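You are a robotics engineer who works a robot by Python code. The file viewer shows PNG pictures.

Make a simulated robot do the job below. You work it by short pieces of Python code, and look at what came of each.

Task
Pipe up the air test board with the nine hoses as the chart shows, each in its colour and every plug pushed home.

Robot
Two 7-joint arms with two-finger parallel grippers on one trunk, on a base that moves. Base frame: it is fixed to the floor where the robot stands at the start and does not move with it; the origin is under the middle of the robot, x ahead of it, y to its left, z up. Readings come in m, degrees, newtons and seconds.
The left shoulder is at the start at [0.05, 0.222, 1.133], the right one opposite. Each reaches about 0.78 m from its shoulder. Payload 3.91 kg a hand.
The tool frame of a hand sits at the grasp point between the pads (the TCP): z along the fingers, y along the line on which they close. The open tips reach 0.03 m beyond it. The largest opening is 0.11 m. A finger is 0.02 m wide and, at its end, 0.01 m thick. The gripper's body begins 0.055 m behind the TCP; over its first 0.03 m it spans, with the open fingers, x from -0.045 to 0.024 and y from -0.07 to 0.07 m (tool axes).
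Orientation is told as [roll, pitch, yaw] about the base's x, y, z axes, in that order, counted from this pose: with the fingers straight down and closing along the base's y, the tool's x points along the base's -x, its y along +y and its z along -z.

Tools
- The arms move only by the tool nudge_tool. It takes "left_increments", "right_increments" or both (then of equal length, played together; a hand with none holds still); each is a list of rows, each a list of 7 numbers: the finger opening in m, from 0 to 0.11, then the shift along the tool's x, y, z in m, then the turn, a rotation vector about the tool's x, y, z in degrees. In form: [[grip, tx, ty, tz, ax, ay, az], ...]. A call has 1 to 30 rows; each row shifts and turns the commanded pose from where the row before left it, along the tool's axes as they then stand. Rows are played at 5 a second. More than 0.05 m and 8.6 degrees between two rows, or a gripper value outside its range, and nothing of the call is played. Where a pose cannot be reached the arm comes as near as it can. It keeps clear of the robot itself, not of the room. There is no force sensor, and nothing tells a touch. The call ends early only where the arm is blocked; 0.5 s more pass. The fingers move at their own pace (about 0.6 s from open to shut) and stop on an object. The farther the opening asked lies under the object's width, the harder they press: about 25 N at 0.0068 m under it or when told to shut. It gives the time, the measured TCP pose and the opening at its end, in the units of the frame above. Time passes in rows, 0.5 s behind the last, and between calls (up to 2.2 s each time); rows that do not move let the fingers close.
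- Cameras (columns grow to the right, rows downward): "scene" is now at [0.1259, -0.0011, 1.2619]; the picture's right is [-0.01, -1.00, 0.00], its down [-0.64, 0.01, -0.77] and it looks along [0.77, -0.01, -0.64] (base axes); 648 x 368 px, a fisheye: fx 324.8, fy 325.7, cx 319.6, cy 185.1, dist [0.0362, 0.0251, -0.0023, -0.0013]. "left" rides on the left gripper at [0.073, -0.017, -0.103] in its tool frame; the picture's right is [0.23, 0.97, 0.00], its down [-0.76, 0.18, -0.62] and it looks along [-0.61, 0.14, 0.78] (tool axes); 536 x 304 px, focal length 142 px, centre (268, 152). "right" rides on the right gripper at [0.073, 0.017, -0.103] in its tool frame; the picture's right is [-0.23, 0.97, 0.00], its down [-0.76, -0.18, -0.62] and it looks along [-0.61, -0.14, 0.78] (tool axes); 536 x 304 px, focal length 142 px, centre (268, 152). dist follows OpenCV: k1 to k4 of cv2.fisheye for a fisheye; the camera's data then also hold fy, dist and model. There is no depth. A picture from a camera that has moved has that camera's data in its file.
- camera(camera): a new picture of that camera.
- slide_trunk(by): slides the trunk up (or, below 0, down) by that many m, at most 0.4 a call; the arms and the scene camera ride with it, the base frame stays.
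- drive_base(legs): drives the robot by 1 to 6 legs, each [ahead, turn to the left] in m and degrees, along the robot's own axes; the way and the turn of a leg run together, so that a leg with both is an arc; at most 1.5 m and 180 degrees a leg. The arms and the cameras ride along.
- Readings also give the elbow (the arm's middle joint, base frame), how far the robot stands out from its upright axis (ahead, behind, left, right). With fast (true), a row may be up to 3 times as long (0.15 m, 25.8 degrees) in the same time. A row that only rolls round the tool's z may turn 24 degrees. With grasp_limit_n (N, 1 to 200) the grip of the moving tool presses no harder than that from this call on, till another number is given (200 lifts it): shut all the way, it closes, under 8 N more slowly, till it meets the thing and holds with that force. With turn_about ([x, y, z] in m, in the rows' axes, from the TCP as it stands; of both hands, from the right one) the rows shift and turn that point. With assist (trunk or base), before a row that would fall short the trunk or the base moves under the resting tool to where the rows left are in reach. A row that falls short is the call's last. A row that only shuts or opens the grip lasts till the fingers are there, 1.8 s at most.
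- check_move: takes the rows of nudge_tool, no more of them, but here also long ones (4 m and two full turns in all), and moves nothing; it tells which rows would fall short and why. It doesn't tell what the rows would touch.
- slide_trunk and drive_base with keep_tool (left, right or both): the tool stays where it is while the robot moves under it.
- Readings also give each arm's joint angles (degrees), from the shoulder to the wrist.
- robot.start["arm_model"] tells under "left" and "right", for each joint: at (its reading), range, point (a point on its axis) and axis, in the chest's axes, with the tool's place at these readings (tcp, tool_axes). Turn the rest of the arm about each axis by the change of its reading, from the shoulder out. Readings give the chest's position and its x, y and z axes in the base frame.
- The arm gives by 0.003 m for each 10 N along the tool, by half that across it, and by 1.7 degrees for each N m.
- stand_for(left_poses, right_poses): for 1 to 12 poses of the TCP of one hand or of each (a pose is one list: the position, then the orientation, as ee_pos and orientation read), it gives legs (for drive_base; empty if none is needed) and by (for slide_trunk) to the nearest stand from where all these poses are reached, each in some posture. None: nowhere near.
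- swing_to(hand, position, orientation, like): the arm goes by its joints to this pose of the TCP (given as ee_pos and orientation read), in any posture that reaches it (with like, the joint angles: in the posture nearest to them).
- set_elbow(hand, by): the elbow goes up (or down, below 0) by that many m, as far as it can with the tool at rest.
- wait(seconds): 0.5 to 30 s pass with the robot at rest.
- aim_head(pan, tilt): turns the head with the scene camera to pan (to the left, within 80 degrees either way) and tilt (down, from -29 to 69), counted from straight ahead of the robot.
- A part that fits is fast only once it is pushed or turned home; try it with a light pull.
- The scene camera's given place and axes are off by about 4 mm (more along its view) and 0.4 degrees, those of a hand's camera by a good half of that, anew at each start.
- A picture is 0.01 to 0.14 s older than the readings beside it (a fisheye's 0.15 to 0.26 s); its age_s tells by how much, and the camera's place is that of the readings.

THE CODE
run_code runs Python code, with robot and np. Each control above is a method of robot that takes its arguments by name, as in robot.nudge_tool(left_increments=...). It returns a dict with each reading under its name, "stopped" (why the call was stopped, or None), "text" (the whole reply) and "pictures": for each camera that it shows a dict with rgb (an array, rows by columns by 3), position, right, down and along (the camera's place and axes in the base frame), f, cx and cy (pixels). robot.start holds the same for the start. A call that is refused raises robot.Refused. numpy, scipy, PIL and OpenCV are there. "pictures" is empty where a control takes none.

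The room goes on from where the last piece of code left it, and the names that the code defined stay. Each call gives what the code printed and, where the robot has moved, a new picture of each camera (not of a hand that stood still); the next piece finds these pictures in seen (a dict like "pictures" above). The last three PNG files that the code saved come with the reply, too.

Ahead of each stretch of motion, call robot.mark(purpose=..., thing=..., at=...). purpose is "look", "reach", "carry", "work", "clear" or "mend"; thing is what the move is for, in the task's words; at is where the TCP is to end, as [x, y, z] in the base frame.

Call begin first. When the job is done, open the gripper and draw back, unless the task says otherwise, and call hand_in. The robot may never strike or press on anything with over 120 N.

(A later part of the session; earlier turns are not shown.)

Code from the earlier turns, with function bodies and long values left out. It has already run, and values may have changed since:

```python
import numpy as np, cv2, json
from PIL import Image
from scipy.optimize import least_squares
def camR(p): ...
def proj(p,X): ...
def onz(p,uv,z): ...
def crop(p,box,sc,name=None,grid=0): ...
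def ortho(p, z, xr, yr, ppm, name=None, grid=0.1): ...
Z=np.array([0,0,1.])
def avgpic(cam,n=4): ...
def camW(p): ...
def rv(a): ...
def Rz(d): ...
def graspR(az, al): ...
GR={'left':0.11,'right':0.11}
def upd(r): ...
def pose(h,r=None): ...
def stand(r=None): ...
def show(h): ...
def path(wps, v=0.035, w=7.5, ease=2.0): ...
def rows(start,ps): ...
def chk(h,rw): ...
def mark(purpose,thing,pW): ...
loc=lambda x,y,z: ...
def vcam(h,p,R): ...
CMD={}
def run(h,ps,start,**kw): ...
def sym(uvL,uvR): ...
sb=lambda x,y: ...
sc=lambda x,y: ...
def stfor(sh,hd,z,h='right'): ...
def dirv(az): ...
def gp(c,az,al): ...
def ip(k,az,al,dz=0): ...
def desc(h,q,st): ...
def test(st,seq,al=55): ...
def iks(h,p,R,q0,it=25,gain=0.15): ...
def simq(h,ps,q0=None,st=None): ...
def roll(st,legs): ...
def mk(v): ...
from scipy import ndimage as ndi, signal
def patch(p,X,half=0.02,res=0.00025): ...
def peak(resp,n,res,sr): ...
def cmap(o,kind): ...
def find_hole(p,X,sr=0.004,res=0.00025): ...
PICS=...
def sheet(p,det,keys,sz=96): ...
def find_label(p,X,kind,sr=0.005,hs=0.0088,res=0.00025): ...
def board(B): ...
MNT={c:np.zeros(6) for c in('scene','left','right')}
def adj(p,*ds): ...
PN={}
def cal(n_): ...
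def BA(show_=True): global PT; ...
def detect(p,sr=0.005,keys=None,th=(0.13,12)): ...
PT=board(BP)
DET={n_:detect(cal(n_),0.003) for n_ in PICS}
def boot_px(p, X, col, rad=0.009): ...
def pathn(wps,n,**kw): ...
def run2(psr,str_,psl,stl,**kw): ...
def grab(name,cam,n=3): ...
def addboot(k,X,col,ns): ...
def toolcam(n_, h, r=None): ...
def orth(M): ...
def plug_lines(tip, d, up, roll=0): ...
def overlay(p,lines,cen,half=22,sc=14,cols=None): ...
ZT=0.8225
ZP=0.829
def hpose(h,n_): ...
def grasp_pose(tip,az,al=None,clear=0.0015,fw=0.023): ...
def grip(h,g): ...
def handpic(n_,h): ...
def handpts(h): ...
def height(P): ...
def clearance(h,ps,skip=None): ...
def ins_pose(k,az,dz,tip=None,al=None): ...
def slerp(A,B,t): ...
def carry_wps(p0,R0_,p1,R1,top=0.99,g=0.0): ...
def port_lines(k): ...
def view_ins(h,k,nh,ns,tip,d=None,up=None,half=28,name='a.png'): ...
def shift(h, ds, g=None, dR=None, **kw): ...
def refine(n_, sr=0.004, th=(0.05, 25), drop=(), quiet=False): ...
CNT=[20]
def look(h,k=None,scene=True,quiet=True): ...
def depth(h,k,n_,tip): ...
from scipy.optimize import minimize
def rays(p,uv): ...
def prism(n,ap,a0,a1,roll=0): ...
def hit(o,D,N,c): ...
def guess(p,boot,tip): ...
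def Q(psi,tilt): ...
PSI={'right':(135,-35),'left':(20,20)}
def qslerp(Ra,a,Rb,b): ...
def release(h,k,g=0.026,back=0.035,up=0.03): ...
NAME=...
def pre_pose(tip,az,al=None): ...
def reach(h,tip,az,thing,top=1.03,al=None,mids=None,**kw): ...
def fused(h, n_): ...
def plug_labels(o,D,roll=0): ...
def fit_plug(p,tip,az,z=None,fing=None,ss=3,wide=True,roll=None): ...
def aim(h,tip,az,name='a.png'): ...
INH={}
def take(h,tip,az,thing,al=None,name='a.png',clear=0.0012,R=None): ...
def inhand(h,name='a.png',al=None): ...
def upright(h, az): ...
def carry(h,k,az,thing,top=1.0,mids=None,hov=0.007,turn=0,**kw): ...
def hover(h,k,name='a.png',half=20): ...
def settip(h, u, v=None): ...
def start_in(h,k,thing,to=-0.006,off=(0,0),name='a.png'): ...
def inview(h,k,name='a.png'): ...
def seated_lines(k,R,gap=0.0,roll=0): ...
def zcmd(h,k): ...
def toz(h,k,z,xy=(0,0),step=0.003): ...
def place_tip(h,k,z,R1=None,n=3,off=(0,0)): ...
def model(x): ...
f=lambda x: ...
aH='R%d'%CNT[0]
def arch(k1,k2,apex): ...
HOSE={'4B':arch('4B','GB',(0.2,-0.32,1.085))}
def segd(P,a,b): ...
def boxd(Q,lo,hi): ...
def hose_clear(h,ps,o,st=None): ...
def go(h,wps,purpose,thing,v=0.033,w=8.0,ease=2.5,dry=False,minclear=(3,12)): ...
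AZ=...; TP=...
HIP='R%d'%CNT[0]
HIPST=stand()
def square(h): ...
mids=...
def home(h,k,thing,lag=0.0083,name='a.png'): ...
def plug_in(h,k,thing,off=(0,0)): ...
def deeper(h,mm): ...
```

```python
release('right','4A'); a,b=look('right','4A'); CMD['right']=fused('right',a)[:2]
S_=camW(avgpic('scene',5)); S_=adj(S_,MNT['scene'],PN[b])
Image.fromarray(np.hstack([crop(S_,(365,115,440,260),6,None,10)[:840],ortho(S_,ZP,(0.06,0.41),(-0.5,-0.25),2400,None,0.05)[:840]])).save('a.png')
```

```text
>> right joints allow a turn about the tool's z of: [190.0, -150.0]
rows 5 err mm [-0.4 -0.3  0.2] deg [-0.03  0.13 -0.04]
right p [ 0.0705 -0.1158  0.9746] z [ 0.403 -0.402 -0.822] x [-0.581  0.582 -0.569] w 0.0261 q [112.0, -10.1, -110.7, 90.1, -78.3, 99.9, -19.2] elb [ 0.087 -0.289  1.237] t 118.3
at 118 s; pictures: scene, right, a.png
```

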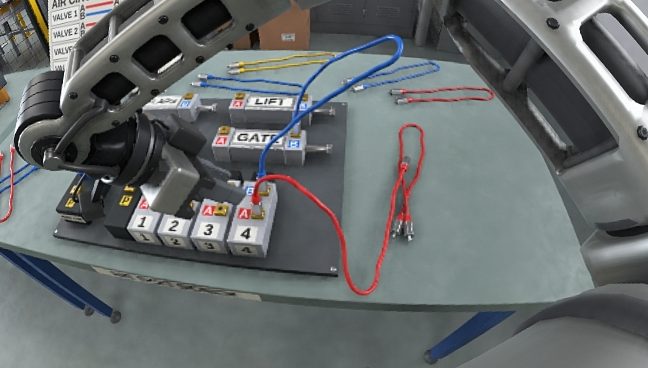

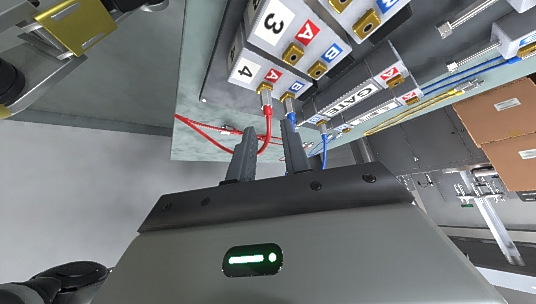

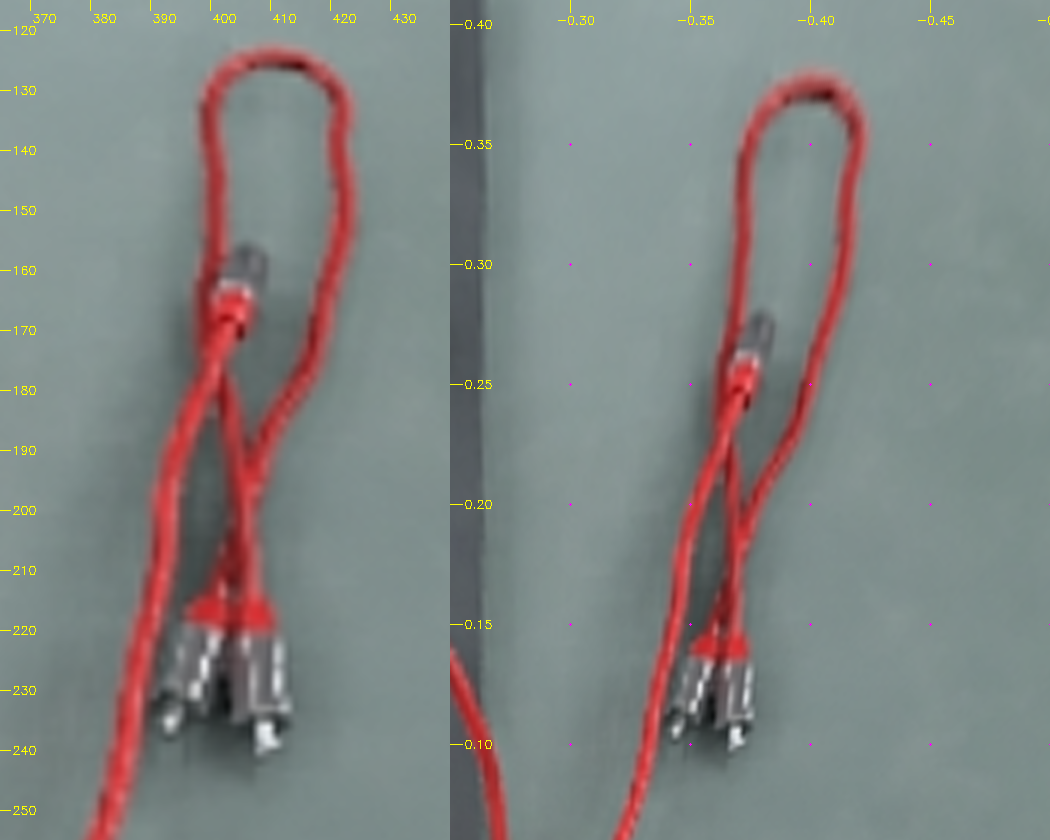

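```python
def cmask(rgb,col):
    o=rgb.astype(int); R_,G,B=o[...,0],o[...,1],o[...,2]
    return {'r':(R_>1.5*G+15)&(R_>1.5*B+15)&(G<B+22),'b':(B>1.5*R_+20)&(B>G+22),'y':(R_>B+70)&(G>B+55)&(G>0.68*R_)}[col]
def resamp(P,n):
    P=np.asarray(P,float); t=np.r_[0,np.cumsum(np.linalg.norm(np.diff(P,axis=0),axis=1))]; return np.stack([np.interp(np.linspace(0,t[-1],n),t,P[:,i]) for i in range(P.shape[1])],1),t[-1]
def fit_hose(P0,col,A,B,tA,tB,views,poly=None,Lh=0.53,n=23):
    # views: calibrated pictures; poly: (picture, pixel polyline)
    P0,_=resamp(P0,n); DT=[ndi.distance_transform_edt(~cmask(v['rgb'],col))-ndi.distance_transform_edt(cmask(v['rgb'],col))*0.5 for v in views]; ds=Lh/(n-1)
    pl=None if poly is None else resamp(poly[1],400)[0]
    def f(x,cap):
        P=np.vstack([A,x.reshape(-1,3),B]); d=np.diff(P,axis=0); o=[(np.linalg.norm(d,axis=1)-ds)/0.0012,(np.diff(np.vstack([np.array(tA)*ds,d,-np.array(tB)*ds]),axis=0)/0.008).ravel(),np.minimum(0,P[:,2]-ZT-0.003)/0.001]
        for v,D in zip(views,DT):
            uv=proj(v,P); dd=ndi.map_coordinates(D,[uv[:,1],uv[:,0]],order=1,cval=200)+2; o.append(np.sqrt(np.log1p((np.maximum(dd,0)/cap)**2))*1.2)
        if pl is not None:
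            uv=proj(poly[0],P); dm=np.linalg.norm(uv[:,None]-pl[None],axis=2); o.append(dm.min(1)/2.0)
        return np.concatenate(o)
    x=P0[1:-1].ravel()
    for cap in(12,4): x=least_squares(f,x,args=(cap,),x_scale=0.01,max_nfev=25).x
    return resamp(np.vstack([A,x.reshape(-1,3),B]),40)[0]
top=lambda k: PT['h'+k]+[0,0,0.036]
Lc=adj(camW(avgpic('left',2)),MNT['left'])
bp=[(262,174),(263,155),(275,135),(305,108),(340,86),(375,70),(397,62),(402,48),(394,37),(370,42),(335,52),(305,75),(296,100),(294,112)]
HOSE['4B']=fit_hose(HOSE['4B'],'b',top('4B'),top('GB'),Z,Z,[S_,cal(a),Lc,cal('R%d'%(CNT[0]-1))],(S_,bp))
rp=[(256,192),(260,180),(272,176),(300,186),(330,210),(343,245),(348,280),(360,293),(374,288),(383,255),(391,215),(395,188),(402,171)]
P0=[top('4A'),(0.1,-0.16,0.96),(0.08,-0.22,0.96),(0.04,-0.27,0.88),(0.03,-0.31,0.83),(0.12,-0.335,0.826),(0.243,-0.371,0.832)]
HOSE['4A']=fit_hose(P0,'r',top('4A'),np.array([0.243,-0.371,0.832]),Z,-dirv(-17),[S_,cal(a),Lc],(S_,rp))
print(HOSE['4B'][::3].round(3).tolist()); print(HOSE['4A'][::3].round(3).tolist())
def show_hoses(views,name='a.png',sc=1.3):
    T=[]
    for v in views:
        o=cv2.resize(v['rgb'],None,fx=sc,fy=sc)
        for P in HOSE.values():
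            for uv in proj(v,P):
                if abs(uv).max()<2000: cv2.circle(o,tuple(int(round((x+.5)*sc-.5)) for x in uv),1,(0,255,0),-1)
        T.append(np.pad(o,((0,int(368*sc)+1-o.shape[0]),(0,0),(0,0))))
    Image.fromarray(np.hstack(T)).save(name)
show_hoses([S_,cal(a)])
```

```text
[[0.141, -0.144, 0.916], [0.168, -0.157, 0.943], [0.199, -0.18, 0.957], [0.224, -0.209, 0.971], [0.242, -0.242, 0.987], [0.257, -0.277, 1.003], [0.271, -0.313, 1.016], [0.3, -0.333, 1.033], [0.327, -0.309, 1.032], [0.333, -0.273, 1.015], [0.325, -0.235, 1.0], [0.306, -0.204, 0.982], [0.285, -0.185, 0.954], [0.272, -0.175, 0.916]]
[[0.099, -0.144, 0.916], [0.099, -0.163, 0.95], [0.091, -0.2, 0.956], [0.08, -0.233, 0.938], [0.061, -0.257, 0.913], [0.033, -0.268, 0.887], [0.006, -0.282, 0.862], [0.013, -0.311, 0.84], [0.051, -0.322, 0.841], [0.09, -0.33, 0.843], [0.129, -0.338, 0.842], [0.168, -0.345, 0.842], [0.206, -0.356, 0.837], [0.243, -0.371, 0.832]]
at 118 s; pictures: a.png
```

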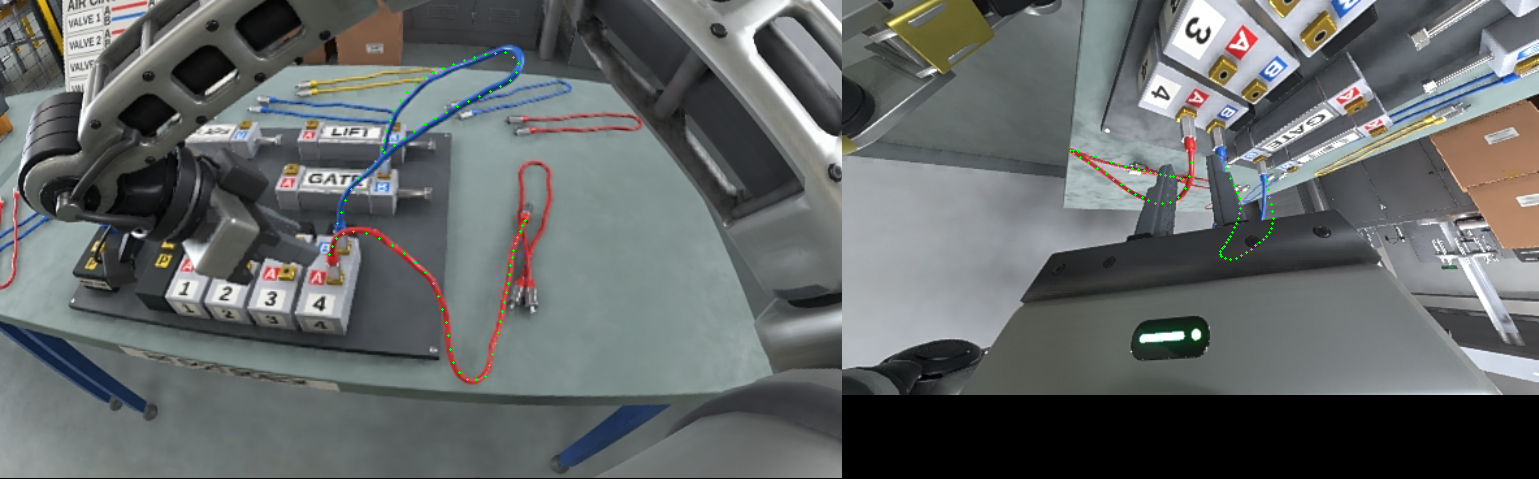

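```python
RN=[n_ for n_ in PICS if n_[0]=='R' and int(n_[1:])>20]; print([(n_,hpose('right',n_)[0].round(2).tolist()) for n_ in RN[-8:]])
aG=[n_ for n_ in RN if np.linalg.norm(hpose('right',n_)[0]-[0.246,-0.14,0.969])<0.01][-1]
HOSE['4B']=fit_hose(arch('4B','GB',(0.22,-0.32,1.075)),'b',top('4B'),top('GB'),Z,Z,[S_,cal(a),Lc,cal(aG),cal(aG),cal(aH),cal(aH)],(S_,bp))
print(HOSE['4B'][::3].round(3).tolist()); show_hoses([S_,cal(aG)])
```

```text
[('R43', [0.26, -0.16, 0.91]), ('R44', [0.25, -0.14, 0.97]), ('R45', [0.19, -0.42, 0.89]), ('R46', [0.2, -0.39, 0.85]), ('R47', [0.09, -0.13, 0.93]), ('R48', [0.09, -0.13, 0.92]), ('R49', [0.09, -0.13, 0.91]), ('R50', [0.07, -0.12, 0.97])]
[[0.141, -0.144, 0.916], [0.145, -0.157, 0.954], [0.152, -0.18, 0.985], [0.177, -0.208, 1.0], [0.2, -0.238, 1.012], [0.209, -0.272, 1.031], [0.212, -0.307, 1.051], [0.237, -0.323, 1.07], [0.258, -0.293, 1.062], [0.26, -0.257, 1.045], [0.258, -0.223, 1.023], [0.258, -0.198, 0.992], [0.265, -0.184, 0.955], [0.272, -0.175, 0.916]]
at 118 s; pictures: a.png
```

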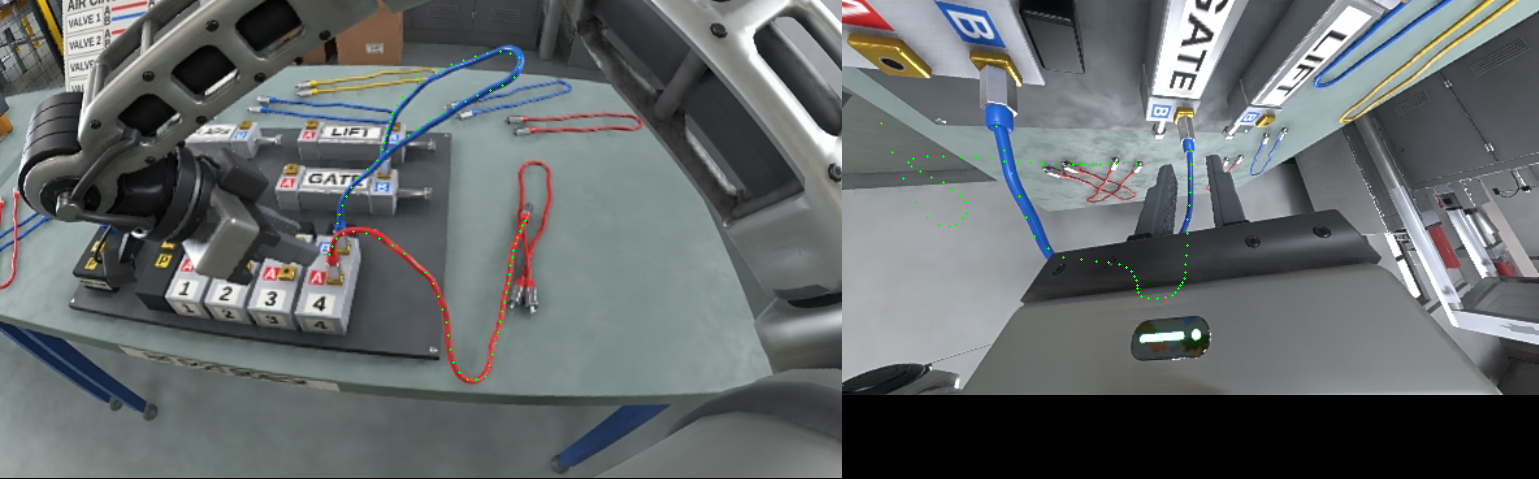

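```python
TP,AZ,co,ro=fit_plug(S_,[0.284,-0.383],-17); print(TP,AZ,co)
mids=[((0.10,-0.15,1.08),0.15),((0.16,-0.29,1.14),0.42),((0.20,-0.43,1.07),0.68),((0.21,-0.43,0.96),0.9)]
reach('right',TP,AZ,'red hose, second plug',mids=mids,dry=True)
```

```text
[ 0.2856 -0.3768  0.829 ] -12.32297000687781 19.82
rows 25 clear [39 59] [24 24] sim end [  86.   51. -119.  131. -160.  100.  126.] max err 0.0238
to hoses: hand [30, 55, 83, 94, 88, 65, 51, 77, 69, 56, 69, 43, 29] arm [159, 176, 207, 227, 234, 231, 216, 196, 164, 124, 116, 90, 63]
NOT RUN: right hand would fall short: row 18, 19, 20, 21, 22, 23, 24, 25 (row 18: joint 4 at its end (1 is at the shoulder); short by 0.023 m and 8.0 degrees; another posture of the arm reaches the last pose; with assist the robot looks for a place from which the rows are in reach)
at 118 s; pictures: scene
```

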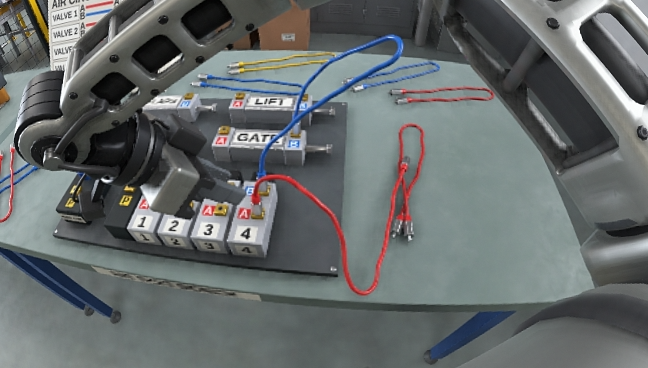

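```python
TP,AZ=np.array([0.285,-0.38,0.829]),-15
mids=[((0.11,-0.15,1.08),0.13),((0.19,-0.29,1.15),0.36),((0.27,-0.44,1.08),0.62),((0.26,-0.43,0.96),0.88)]
if reach('right',TP,AZ,'red hose, second plug',mids=mids):
    a,_=look('right',scene=False); crop(cal(a),(215,60,335,185),7,'a.png',10)
```

```text
rows 27 clear [39 59] [26 26] sim end [  83.   50. -115.  130. -159.  103.  125.] max err 0.0002
to hoses: hand [30, 53, 78, 92, 86, 59, 37, 71, 50, 32, 29, 41, 44, 29] arm [159, 174, 204, 224, 230, 225, 205, 181, 156, 125, 99, 85, 84, 58]
>> right joints allow a turn about the tool's z of: [50.0, -320.0]
rows 27 err mm [ 1.7 -0.6 -1.6] deg [-0.03 -0.1  -0.15]
right p [ 0.2225 -0.3635  0.885 ] z [ 0.792 -0.214 -0.572] x [ 0.552 -0.15   0.82 ] w 0.0261 q [92.1, 46.9, -125.3, 129.7, -154.7, 100.2, 132.3] elb [ 0.146 -0.568  1.128] t 124.2
at 124 s; pictures: scene, right, a.png
```

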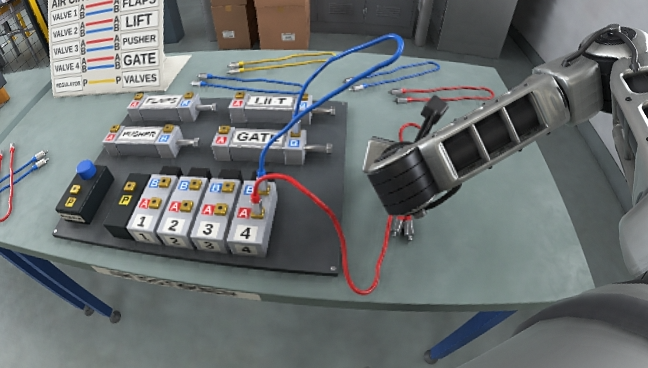

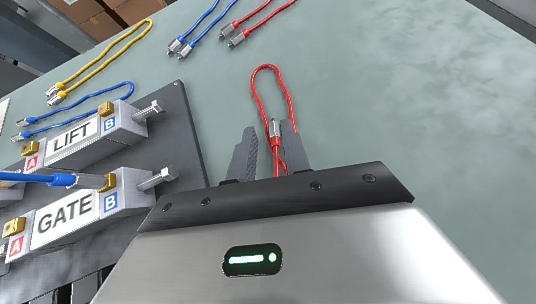

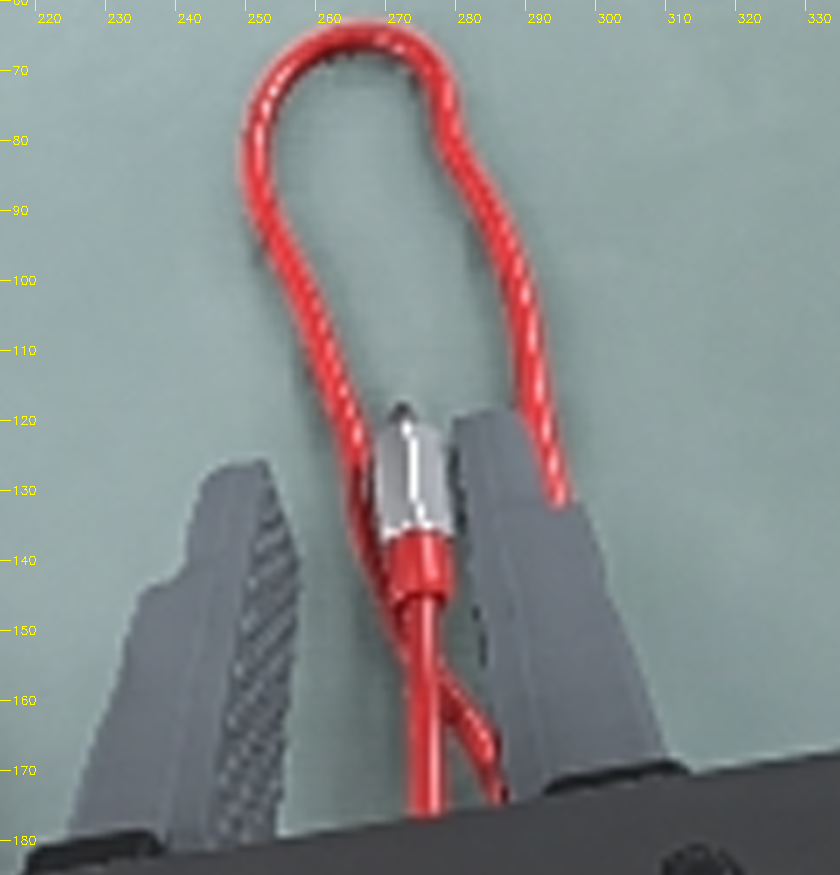

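```python
def plug_cost(p,tip,d,up,fing=None,ss=3):
    s_=np.cross(up,d)
    cs=proj(p,np.array([tip+a*d+b*s_+c*up for a in(0.005,-0.052) for b in(-0.012,0.012) for c in(-0.006,0.007)])); x0,y0=np.floor(cs.min(0)).astype(int).clip(0); x1,y1=np.ceil(cs.max(0)).astype(int)
    img=p['rgb'][y0:y1,x0:x1].astype(float); H,W_=img.shape[:2]
    uu,vv=np.meshgrid(x0+(np.arange(W_*ss)+.5)/ss-.5,y0+(np.arange(H*ss)+.5)/ss-.5); D=rays(p,np.stack([uu,vv],-1)); o=np.array(p['position'])
    m=np.zeros((H,W_),np.uint8); cv2.fillConvexPoly(m,cv2.convexHull((cs-[x0,y0]).round().astype(np.int32)),1); m=m>0
    if fing is not None:
        fp,fR,w=fing; oo=fR.T@(o-fp); DD=D@fR; Tf=np.full(len(D),np.inf)
        for sg in(1,-1):
            N=np.array([[1,0,0],[-1,0,0],[0,sg,0],[0,-sg,0],[0,0,1],[0,0,-1.]]); Tf=np.minimum(Tf,hit(oo,DD,N,np.array([0.011,0.011,w/2+0.02,-(w/2-0.0003),0.031,0.06]))[0])
        m&=cv2.resize(np.isfinite(Tf).reshape(H*ss,W_*ss).astype(np.float32),(W_,H),interpolation=cv2.INTER_AREA)<0.2
    gx,gy=np.meshgrid(np.linspace(-1,1,W_),np.linspace(-1,1,H)); Y=img[m]; Y=np.c_[Y.mean(1)*0.6,(Y[:,0]-Y[:,1]),(Y[:,2]-Y[:,1])]
    def cost(t,Rp,ro):
        Lb,_=plug_labels(Rp.T@(o-t),D@Rp,ro); Lb=Lb.reshape(H*ss,W_*ss); A=[]; ls=np.unique(Lb)
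        for l in ls: A.append(cv2.GaussianBlur(cv2.resize((Lb==l).astype(np.float32),(W_,H),interpolation=cv2.INTER_AREA),(0,0),0.5))
        bg=A[0]; A+=[bg*gx,bg*gy,bg*cv2.GaussianBlur(1-bg,(0,0),3)]; A=np.stack([a_[m] for a_ in A],1); G=A.T@A; B=A.T@Y
        met=np.r_[(ls>=20)|((ls>0)&(ls<12)),[False]*3]
        e=np.c_[A@np.linalg.solve(G+0.02*np.eye(len(G)),B[:,0]),A@np.linalg.solve(G+np.diag(0.02+met*30.),B[:,1:])]-Y; return np.mean(np.sqrt((e**2).sum(1)+25))
    return cost
def frameP(az,pitch):
    d=dirv(az)*np.cos(np.radians(pitch))-Z*np.sin(np.radians(pitch)); s_=np.cross(Z,dirv(az)); return np.array([d,s_,np.cross(d,s_)]).T
def fusedcam(h,a):
    p,R,dd=fused(h,a); tc=toolcam(None,h); c=dict(cal(a)); c['position']=p+R@tc['position']; c['right'],c['down'],c['along']=(R@camR(tc)).T; return c,p,R
c,p,R=fusedcam('right',a); CMD['right']=(p,R); print(list(DET[a]))
def fit_rest(c,fing,t0,az0,ro0,pitches):
    out=[]
    for pit in pitches:   # the body's front edge rests on the table
        z=ZT+0.0075-0.008*np.sin(np.radians(pit)); t1=onz(c,proj(c,t0),z); F=frameP(az0,pit); cf=plug_cost(c,t1,F[:,0],F[:,2],fing)
        def un(x): G=frameP(az0+3*x[2],pit); return t1+1e-3*(x[0]*dirv(az0)+x[1]*F[:,1])+0.025*(G[:,0]-F[:,0]),G,ro0+10*x[3]
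        x=np.zeros(4)
        for k in range(2): s_=minimize(lambda x:cf(*un(x)),x,method='Nelder-Mead',options=dict(initial_simplex=np.r_[[x],x+np.eye(4)*(1 if k==0 else -.6)],maxfev=80)); x=s_.x
        t,G,ro=un(x); out.append((s_.fun,t,G,ro)); print(pit,round(s_.fun,2),t,round(az0+3*x[2],1),round(ro))
    return out
t0=onz(c,(272.3,118.6),0.83); FR=fit_rest(c,(p,R,0.026),t0,-19,30,(0,4,8,12))
Image.fromarray(np.hstack([np.vstack([overlay(v,plug_lines(t,G[:,0],G[:,2],-ro),t-0.025*G[:,0],18,11) for v in(c,S_)]) for _,t,G,ro in FR])).save('a.png')
```

```text
['hGA', 'lGA', 'lGB', 'hLA', 'lLA', 'hLB', 'lLB']
0 24.91 [ 0.2828 -0.3835  0.83  ] -18.6 27
4 24.29 [ 0.2819 -0.3834  0.8294] -18.8 26
8 24.21 [ 0.2807 -0.3827  0.8289] -18.0 28
12 23.71 [ 0.2796 -0.3817  0.8283] -16.6 49
at 124 s; pictures: a.png
```

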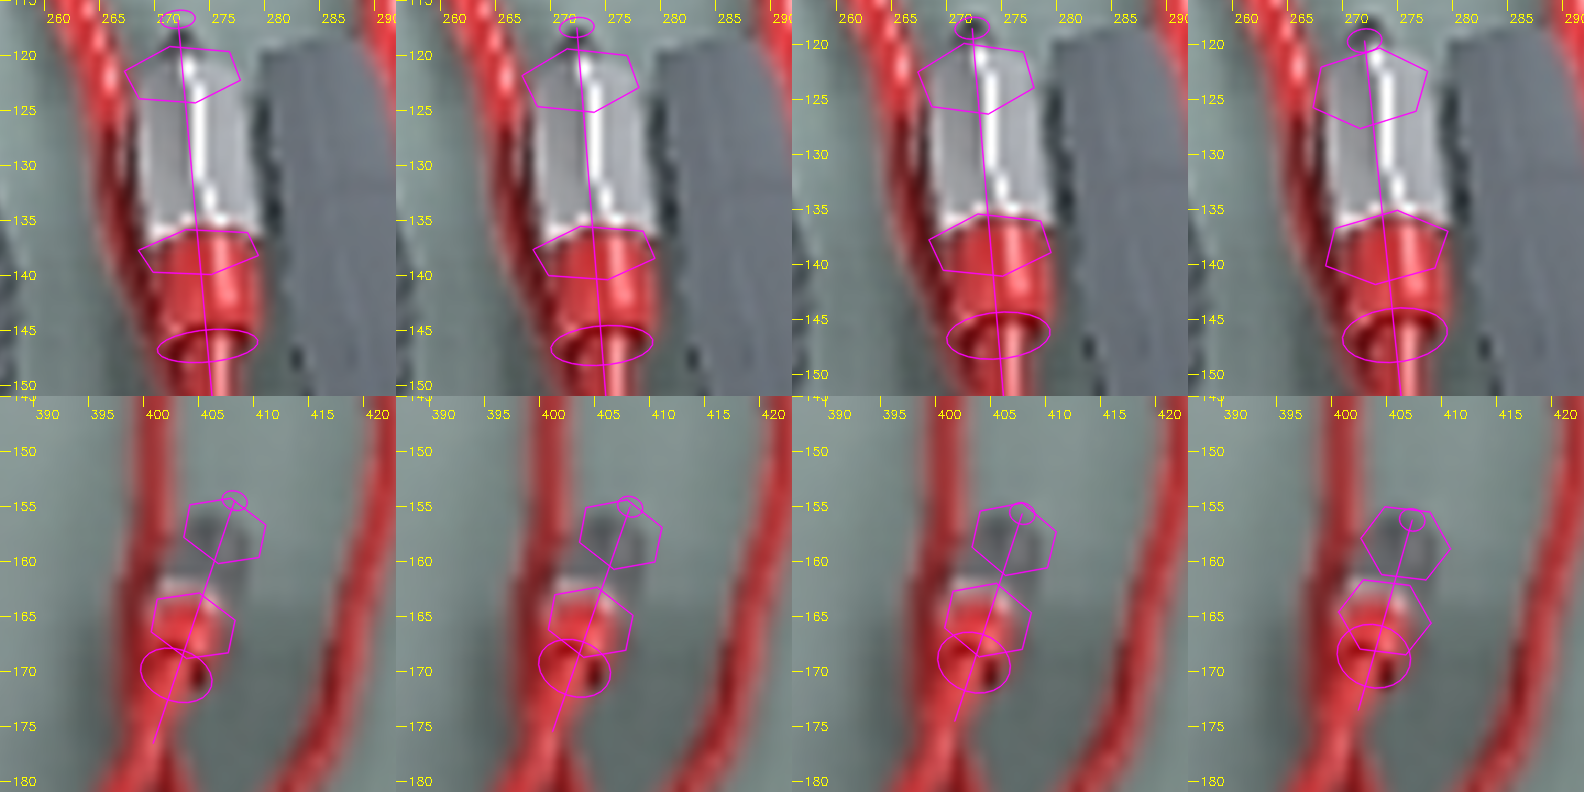

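```python
def take3(h,tip,F,thing,below=0.0053,al=55,g=0.026,roll=0):
    p0,R0_=CMD[h]; gR=F@graspR(0,al); gP=tip-0.023*F[:,0]-below*F[:,2]-gR@[-0.01,0,0.03]
    wps=[(p0,R0_,g),(gP+[0,0,0.012]-0.005*F[:,0],gR,g),(gP,gR,g)]; ps=path(wps,v=0.013,ease=2); ps+=[ps[-1],(gP,gR,0.0)]
    mark('reach',thing,gP); run(h,ps,wps[0]); az=np.degrees(np.arctan2(F[1,0],F[0,0])); PSI[h]=(PSI[h][0]+(az-PSI[h][0]+180)%360-180,al)
    a,_=look(h,scene=False); c,p,R=fusedcam(h,a)
    INH[h]=dict(tip=R.T@(tip-p),d=R.T@F[:,0],up=R.T@F[:,2],roll=roll,pic=a); I=INH[h]; I['tip'][1]=0.0006; I['d'][1]=0; print('in hand',(I['tip']*1e3).round(1),I['d'].round(3),'corner',round(((p+R@[-0.01,0,0.03])[2]-ZT)*1e3,1))
    L=plug_lines(I['tip'],I['d'],I['up'],-roll); hp=handpic(a,h)
    Image.fromarray(np.hstack([overlay(hp,L,I['tip']-0.025*I['d'],24,11),overlay(hp,[],I['tip']-0.025*I['d'],24,11)])).save('a.png')
take3('right',np.array([0.2802,-0.3824,0.8286]),frameP(-18.3,10),'red hose, second plug',below=0.0037,roll=30)
```

```text
>> right joints allow a turn about the tool's z of: [70.0, -310.0]
rows 7 err mm [-2.2 -0.5  1.4] deg [ 0.1   0.07 -0.18]
right p [ 0.2425 -0.3711  0.8586] z [ 0.67  -0.223 -0.708] x [ 0.672 -0.225  0.706] w 0.0125 q [91.0, 50.5, -121.7, 122.7, -146.2, 89.0, 127.2] elb [ 0.134 -0.585  1.126] t 125.9
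in hand [ 6.9  0.6 48.9] [0.574 0.    0.819] corner 7.5
at 126 s; pictures: scene, right, a.png
```

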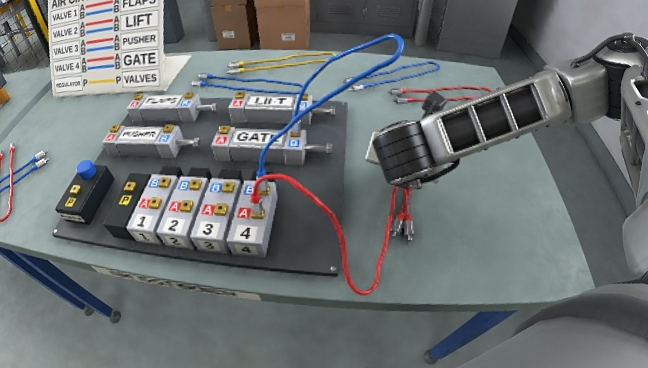

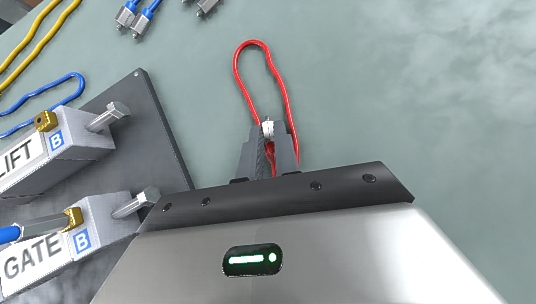

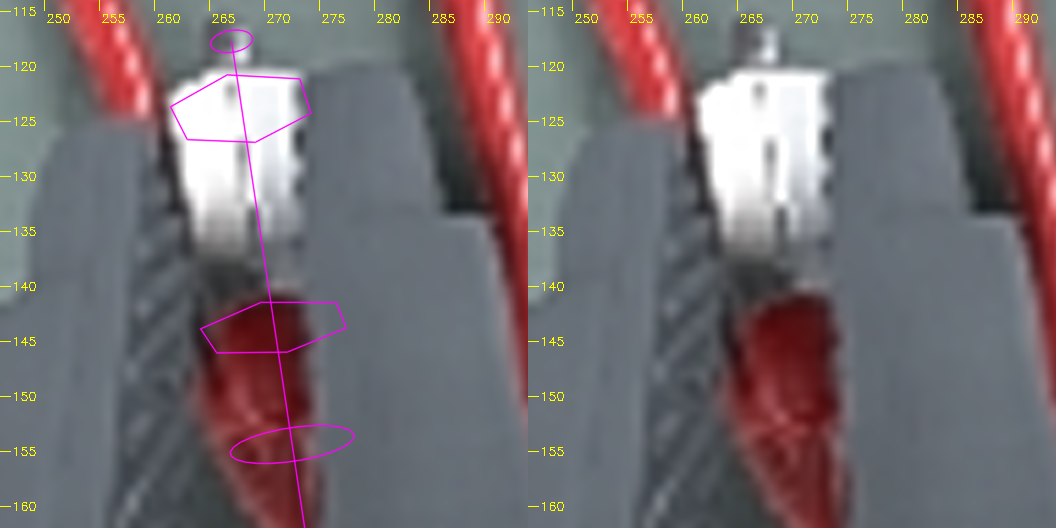

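```python
INH['right']['tip']+=0.0007*INH['right']['d']
c=cal(HIP); st=HIPST; Rs=Rz(st[2]); o=crop(c,(0,110,170,304),5,None,10)
for z,col in((0.79,(0,255,255)),(0.8225,(255,0,255))):
    for x in(-0.1,-0.05,0,0.05):
        for y in(-0.2,-0.15,-0.1,0,0.1,0.15):
            uv=(proj(c,loc(x,y,z))-[0,110])*5; cv2.circle(o,tuple(int(a_) for a_ in uv),2,col,-1)
            if z>0.8: cv2.putText(o,'%d,%d'%(x*100,y*100),tuple(int(a_)+3 for a_ in uv),0,0.35,col,1)
Image.fromarray(o).save('a.png'); print(Rs.T@(c['position']-[st[0],st[1],0]))
```

```text
[ 0.3625 -0.3525  1.0096]
at 126 s; pictures: a.png
```

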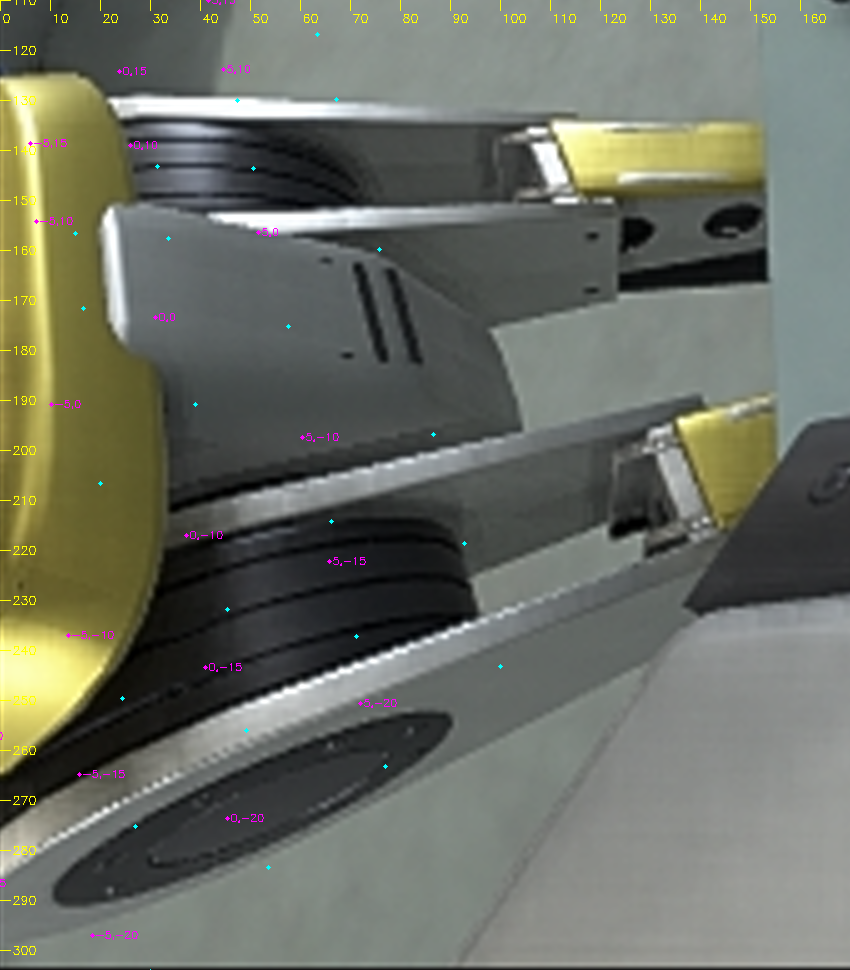

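```python
st=stand(); Rs=Rz(st[2]); legs=[[0.161,9.0]]; e=roll(st,legs); st2=np.r_[e,st[3]]; print(st2,'shoulder',Rz(e[2])@[0.05,-0.222,0]+[e[0],e[1],0])
def before(pW,st,st2): return Rz(st[2]-st2[2])@(np.array(pW)-[st2[0],st2[1],0])+[st[0],st[1],0]
def carry_to(h,p1,b,mids,thing,purpose='carry',g=0.,**kw):
    p0,R0_=CMD[h]; R1=graspR(*b); f=qslerp(R0_,PSI[h],R1,b)
    wps=[(p0,R0_,GR[h])]+[(np.array(m,float),f(t),g) for m,t in mids]+[(np.array(p1,float),R1,g)]
    ok=go(h,wps,purpose,thing,**kw)
    if ok: PSI[h]=b
    return ok
HOSE.pop('4A'); PSI['right']=(-18.3,45)
Pq=before((0.245,-0.13,1.14),st,st2); print(Pq)
mids=[((0.248,-0.385,0.91),0.03),((0.265,-0.43,0.98),0.15),((0.255,-0.43,1.09),0.45),((0.19,-0.32,1.155),0.78)]
carry_to('right',Pq,(92,-15),mids,'red hose to GATE A',minclear=(3,10))
PSI['right']=(92,-35)
```

```text
[-0.1245 -0.2023 31.9739  1.1311] shoulder [ 0.0354 -0.3642  0.    ]
[ 0.1091 -0.2629  1.14  ]
rows 20 clear [13 48] [0 0] sim end [ 129.   30. -100.  103.  -55.  108.    2.] max err 0.0001
to hoses: hand [55, 21, 11, 23, 45, 79, 52, 61, 77, 100] arm [65, 53, 72, 113, 156, 191, 213, 224, 227, 228]
>> right joints allow a turn about the tool's z of: [200.0, -170.0]
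rows 20 err mm [ 1.9 -0.3  3.3] deg [0.2  0.01 0.05]
right p [ 0.1109 -0.2632  1.1433] z [ 0.009 -0.255 -0.967] x [-0.035  0.966 -0.255] w 0.0124 q [134.8, 28.9, -107.3, 102.7, -51.7, 103.4, -1.9] elb [ 0.095 -0.503  1.318] t 130.4
at 130 s; pictures: scene, right
```

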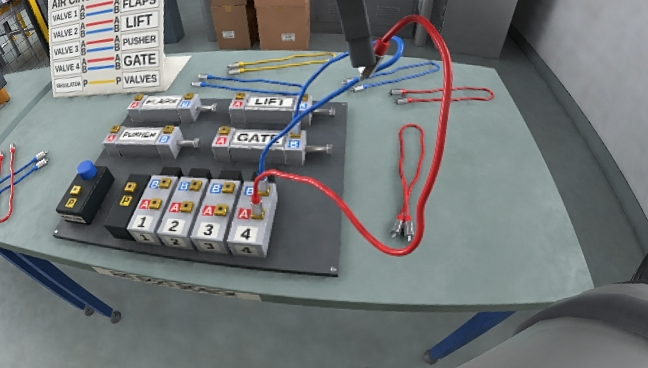

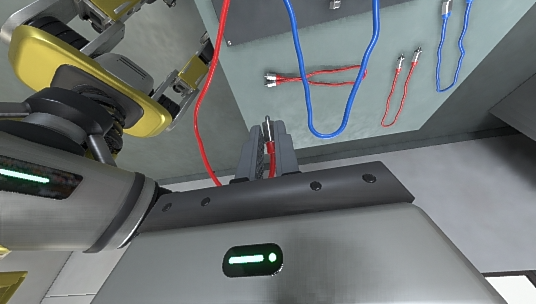

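```python
a,b=look('right'); c,p,R=fusedcam('right',a); CMD['right']=(p,R); I=INH['right']
L=plug_lines(p+R@I['tip'],R@I['d'],R@I['up'],-30); fl=[np.array([p+R@[x,-0.016,z] for x,z in((0.01,0.005),(0.01,0.03),(-0.01,0.03),(-0.01,0.005))])]
cen=p+R@(I['tip']-0.025*I['d'])
Image.fromarray(np.hstack([overlay(cal(b),L+fl,cen,30,9,[(255,0,255)]*5+[(0,255,0)]),overlay(cal(b),[],cen,30,9),overlay(c,L,cen,27,10)])).save('a.png')
HOSE['4B']=fit_hose(HOSE['4B'],'b',top('4B'),top('GB'),Z,Z,[S_,c,c,cal(aG)],(S_,bp)); print(HOSE['4B'][::3].round(3).tolist())
```

```text
no marks
[[0.141, -0.144, 0.916], [0.145, -0.157, 0.954], [0.15, -0.18, 0.987], [0.157, -0.209, 1.014], [0.16, -0.241, 1.039], [0.163, -0.275, 1.061], [0.169, -0.308, 1.082], [0.202, -0.308, 1.092], [0.218, -0.276, 1.074], [0.231, -0.244, 1.053], [0.243, -0.217, 1.025], [0.255, -0.196, 0.992], [0.266, -0.183, 0.955], [0.272, -0.175, 0.916]]
at 130 s; pictures: a.png
```

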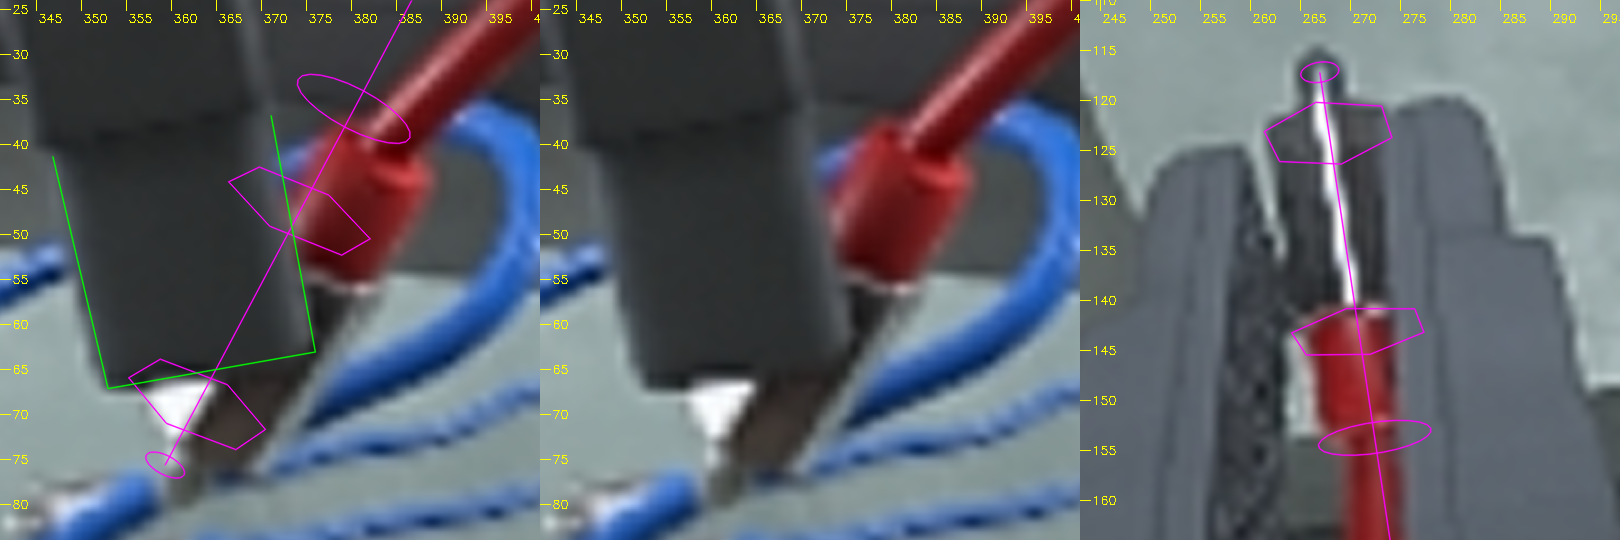

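```python
cs_=cal(b)
def f(x):
    t=I['tip']+x[:3]*1e-3; d=rv(np.radians([0,x[3],0]))@I['d']; up=np.cross(d,[0,1,0]); up*=np.sign(up@I['up']); o=np.array([x[4],x[5]]); W_=lambda q:p+R@q
    return np.r_[(proj(cs_,W_(t-0.001*d))+o-[361.2,77.5])/0.6,(proj(cs_,W_(t-0.044*d))+o-[382.5,41.7])/0.6,(proj(cs_,W_(np.array([0.01,-0.016,0.03])))+o-[352.2,66.8])/0.5,(proj(cs_,W_(np.array([-0.01,-0.016,0.03])))+o-[375.3,63.3])/0.5,
        (proj(c,W_(t-0.002*d))-[267.0,117.2])/0.4,(proj(c,W_(t-0.032*d+0.006*up))[1:]-141.0)/0.3,(x[1])/0.5]
s_=least_squares(f,np.zeros(6)); print(s_.x.round(2),s_.fun.round(1))
t=I['tip']+s_.x[:3]*1e-3; d=rv(np.radians([0,s_.x[3],0]))@I['d']; up=np.cross(d,[0,1,0]); up*=np.sign(up@I['up'])
print(t,d,'axis above corner mm',((t-[-0.01,0,0.03])@up*1e3).round(1),'tip ahead',((t-[-0.01,0,0.03])@d*1e3).round(1))
```

```text
[-0.47 -0.18  3.66  3.28 -0.7   0.02] [-1.5  1.   1.4 -1.3  0.1  0.7 -0.  -0.4  0.3  1.4 -1.2 -0.4]
[0.0069 0.0004 0.0531] [0.6202 0.     0.7845] axis above corner mm -1.1 tip ahead 28.6
at 130 s; pictures: none, as the robot has not moved
```

```python
I.update(tip=t,d=d,up=up)
def drive(legs,purpose,thing,h='right'):
    st=stand(); e=roll(st,legs); p=CMD[h][0]; mark(purpose,thing,Rz(e[2]-st[2])@(p-[st[0],st[1],0])+[e[0],e[1],0])
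    r=upd(robot.drive_base(legs=[[float(x) for x in l] for l in legs])); s2=stand(); print('stand',s2,'planned',e,'shoulders',(Rz(s2[2])@[0.05,-0.222,0]+[s2[0],s2[1],0])[:2],(Rz(s2[2])@[0.05,0.222,0]+[s2[0],s2[1],0])[:2])
    for k in('left','right'): CMD[k]=pose(k); PSI[k]=(PSI[k][0]+s2[2]-st[2],PSI[k][1])
    show(h)
drive(legs,'carry','red hose to GATE A')
```

```text
STOPPED: stopped in leg 1: the robot was blocked (the scanner: something stands in the base's way); the commanded pose is now the measured one
>> stopped in leg 1: the robot was blocked (the scanner: something stands in the base's way); the commanded pose is now the measured one
stand [-0.1679 -0.228  29.5374  1.1349] planned [-0.1257 -0.2035 31.9739] shoulders [-0.0149 -0.3965] [-0.2338 -0.0102]
right p [ 0.2076 -0.1715  1.1423] z [ 0.038 -0.253 -0.967] x [-0.142  0.956 -0.255] w 0.0124 q [134.8, 29.0, -107.3, 102.7, -51.8, 103.4, -1.8] elb [ 0.217 -0.411  1.32 ] t 136.1
at 136 s; pictures: scene, right, left
```

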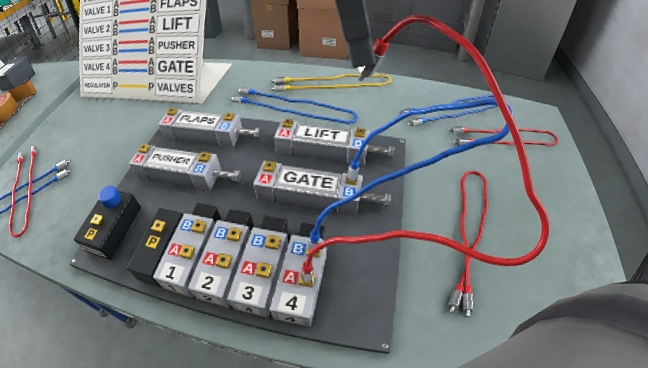

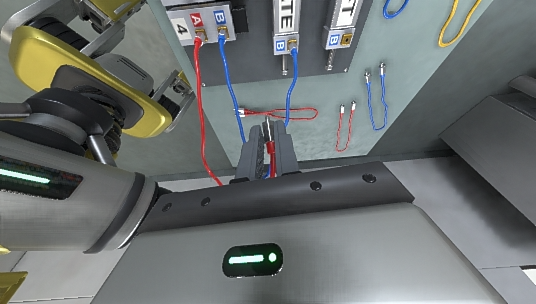

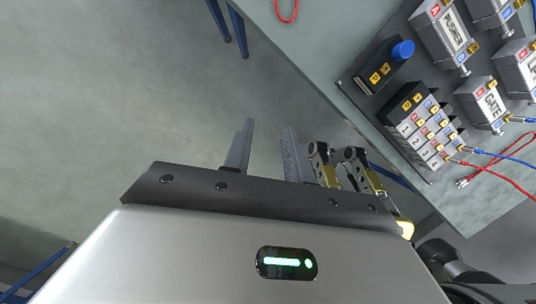

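```python
a,b=look('right'); CMD['right']=fused('right',a)[:2]
mids=[((0.24,-0.07,1.10),0.5),((0.258,-0.028,0.99),0.97)]
E=carry('right','GA',-65,'red hose',mids=mids)
```

```text
rows 15 clear [23 71] [14 14] sim end [  97.  -11. -115.   55.  -84.  108.  -24.] max err 0.0001
to hoses: hand [88, 105, 123, 130, 126, 124, 123, 124] arm [120, 110, 99, 90, 78, 63, 48, 39]
>> right joints allow a turn about the tool's z of: [200.0, -140.0]
rows 15 err mm [0.4 0.4 0.1] deg [0.2  0.1  0.05]
right p [ 0.2606 -0.0177  0.9331] z [ 0.261 -0.559 -0.787] x [-0.333  0.713 -0.617] w 0.0124 q [102.6, -14.3, -125.9, 55.5, -72.1, 101.7, -25.2] elb [ 0.184 -0.183  1.188] t 139.4
marks ['h2A', 'h2B', 'l2B', 'h3A', 'l3A', 'h3B', 'l3B', 'l4A', 'lGA', 'hLA', 'lLA']
tip-hole mm [ 0.3 -0.4  7.2] axis [-0.002  0.003 -1.   ] hole px resid None
at 140 s; pictures: scene, right, a.png
```

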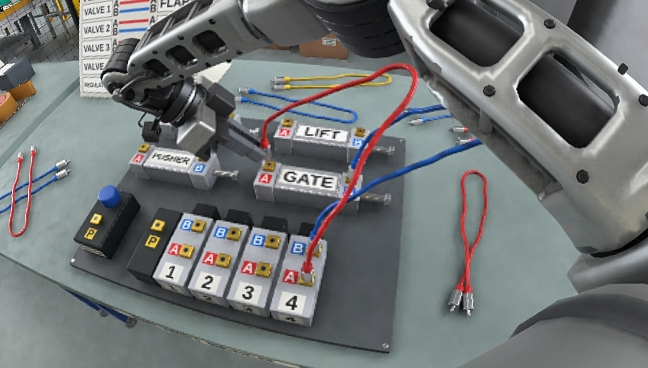

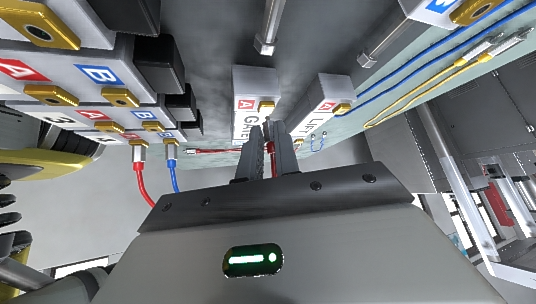

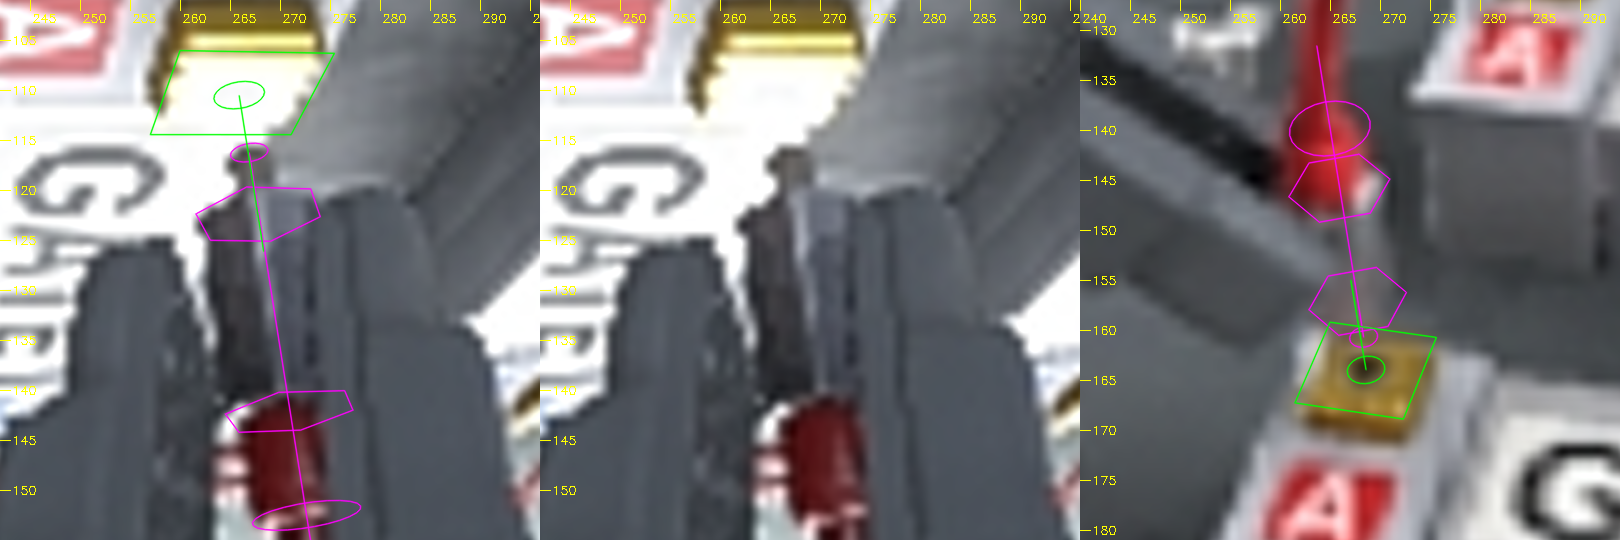

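```python
import inspect
e=start_in('right','GA','red hose',to=-0.0075); print(e)
```

```text
correct [ 0.3 -0.4  7.2]
>> right joints allow a turn about the tool's z of: [200.0, -140.0]
rows 6 err mm [-0.4  0.3  2.4] deg [-0.56 -0.61 -0.26]
right p [ 0.2598 -0.018   0.921 ] z [ 0.267 -0.568 -0.778] x [-0.323  0.708 -0.628] w 0.0124 q [100.9, -15.1, -126.7, 54.3, -72.9, 101.2, -24.9] elb [ 0.185 -0.179  1.174] t 141.1
tip-hole [ 0.2 -0.8 -4. ] lag [-0.1 -0.4  3.2]
[ 0.2008 -0.7739 -4.002 ]
at 141 s; pictures: scene, right, a.png
```

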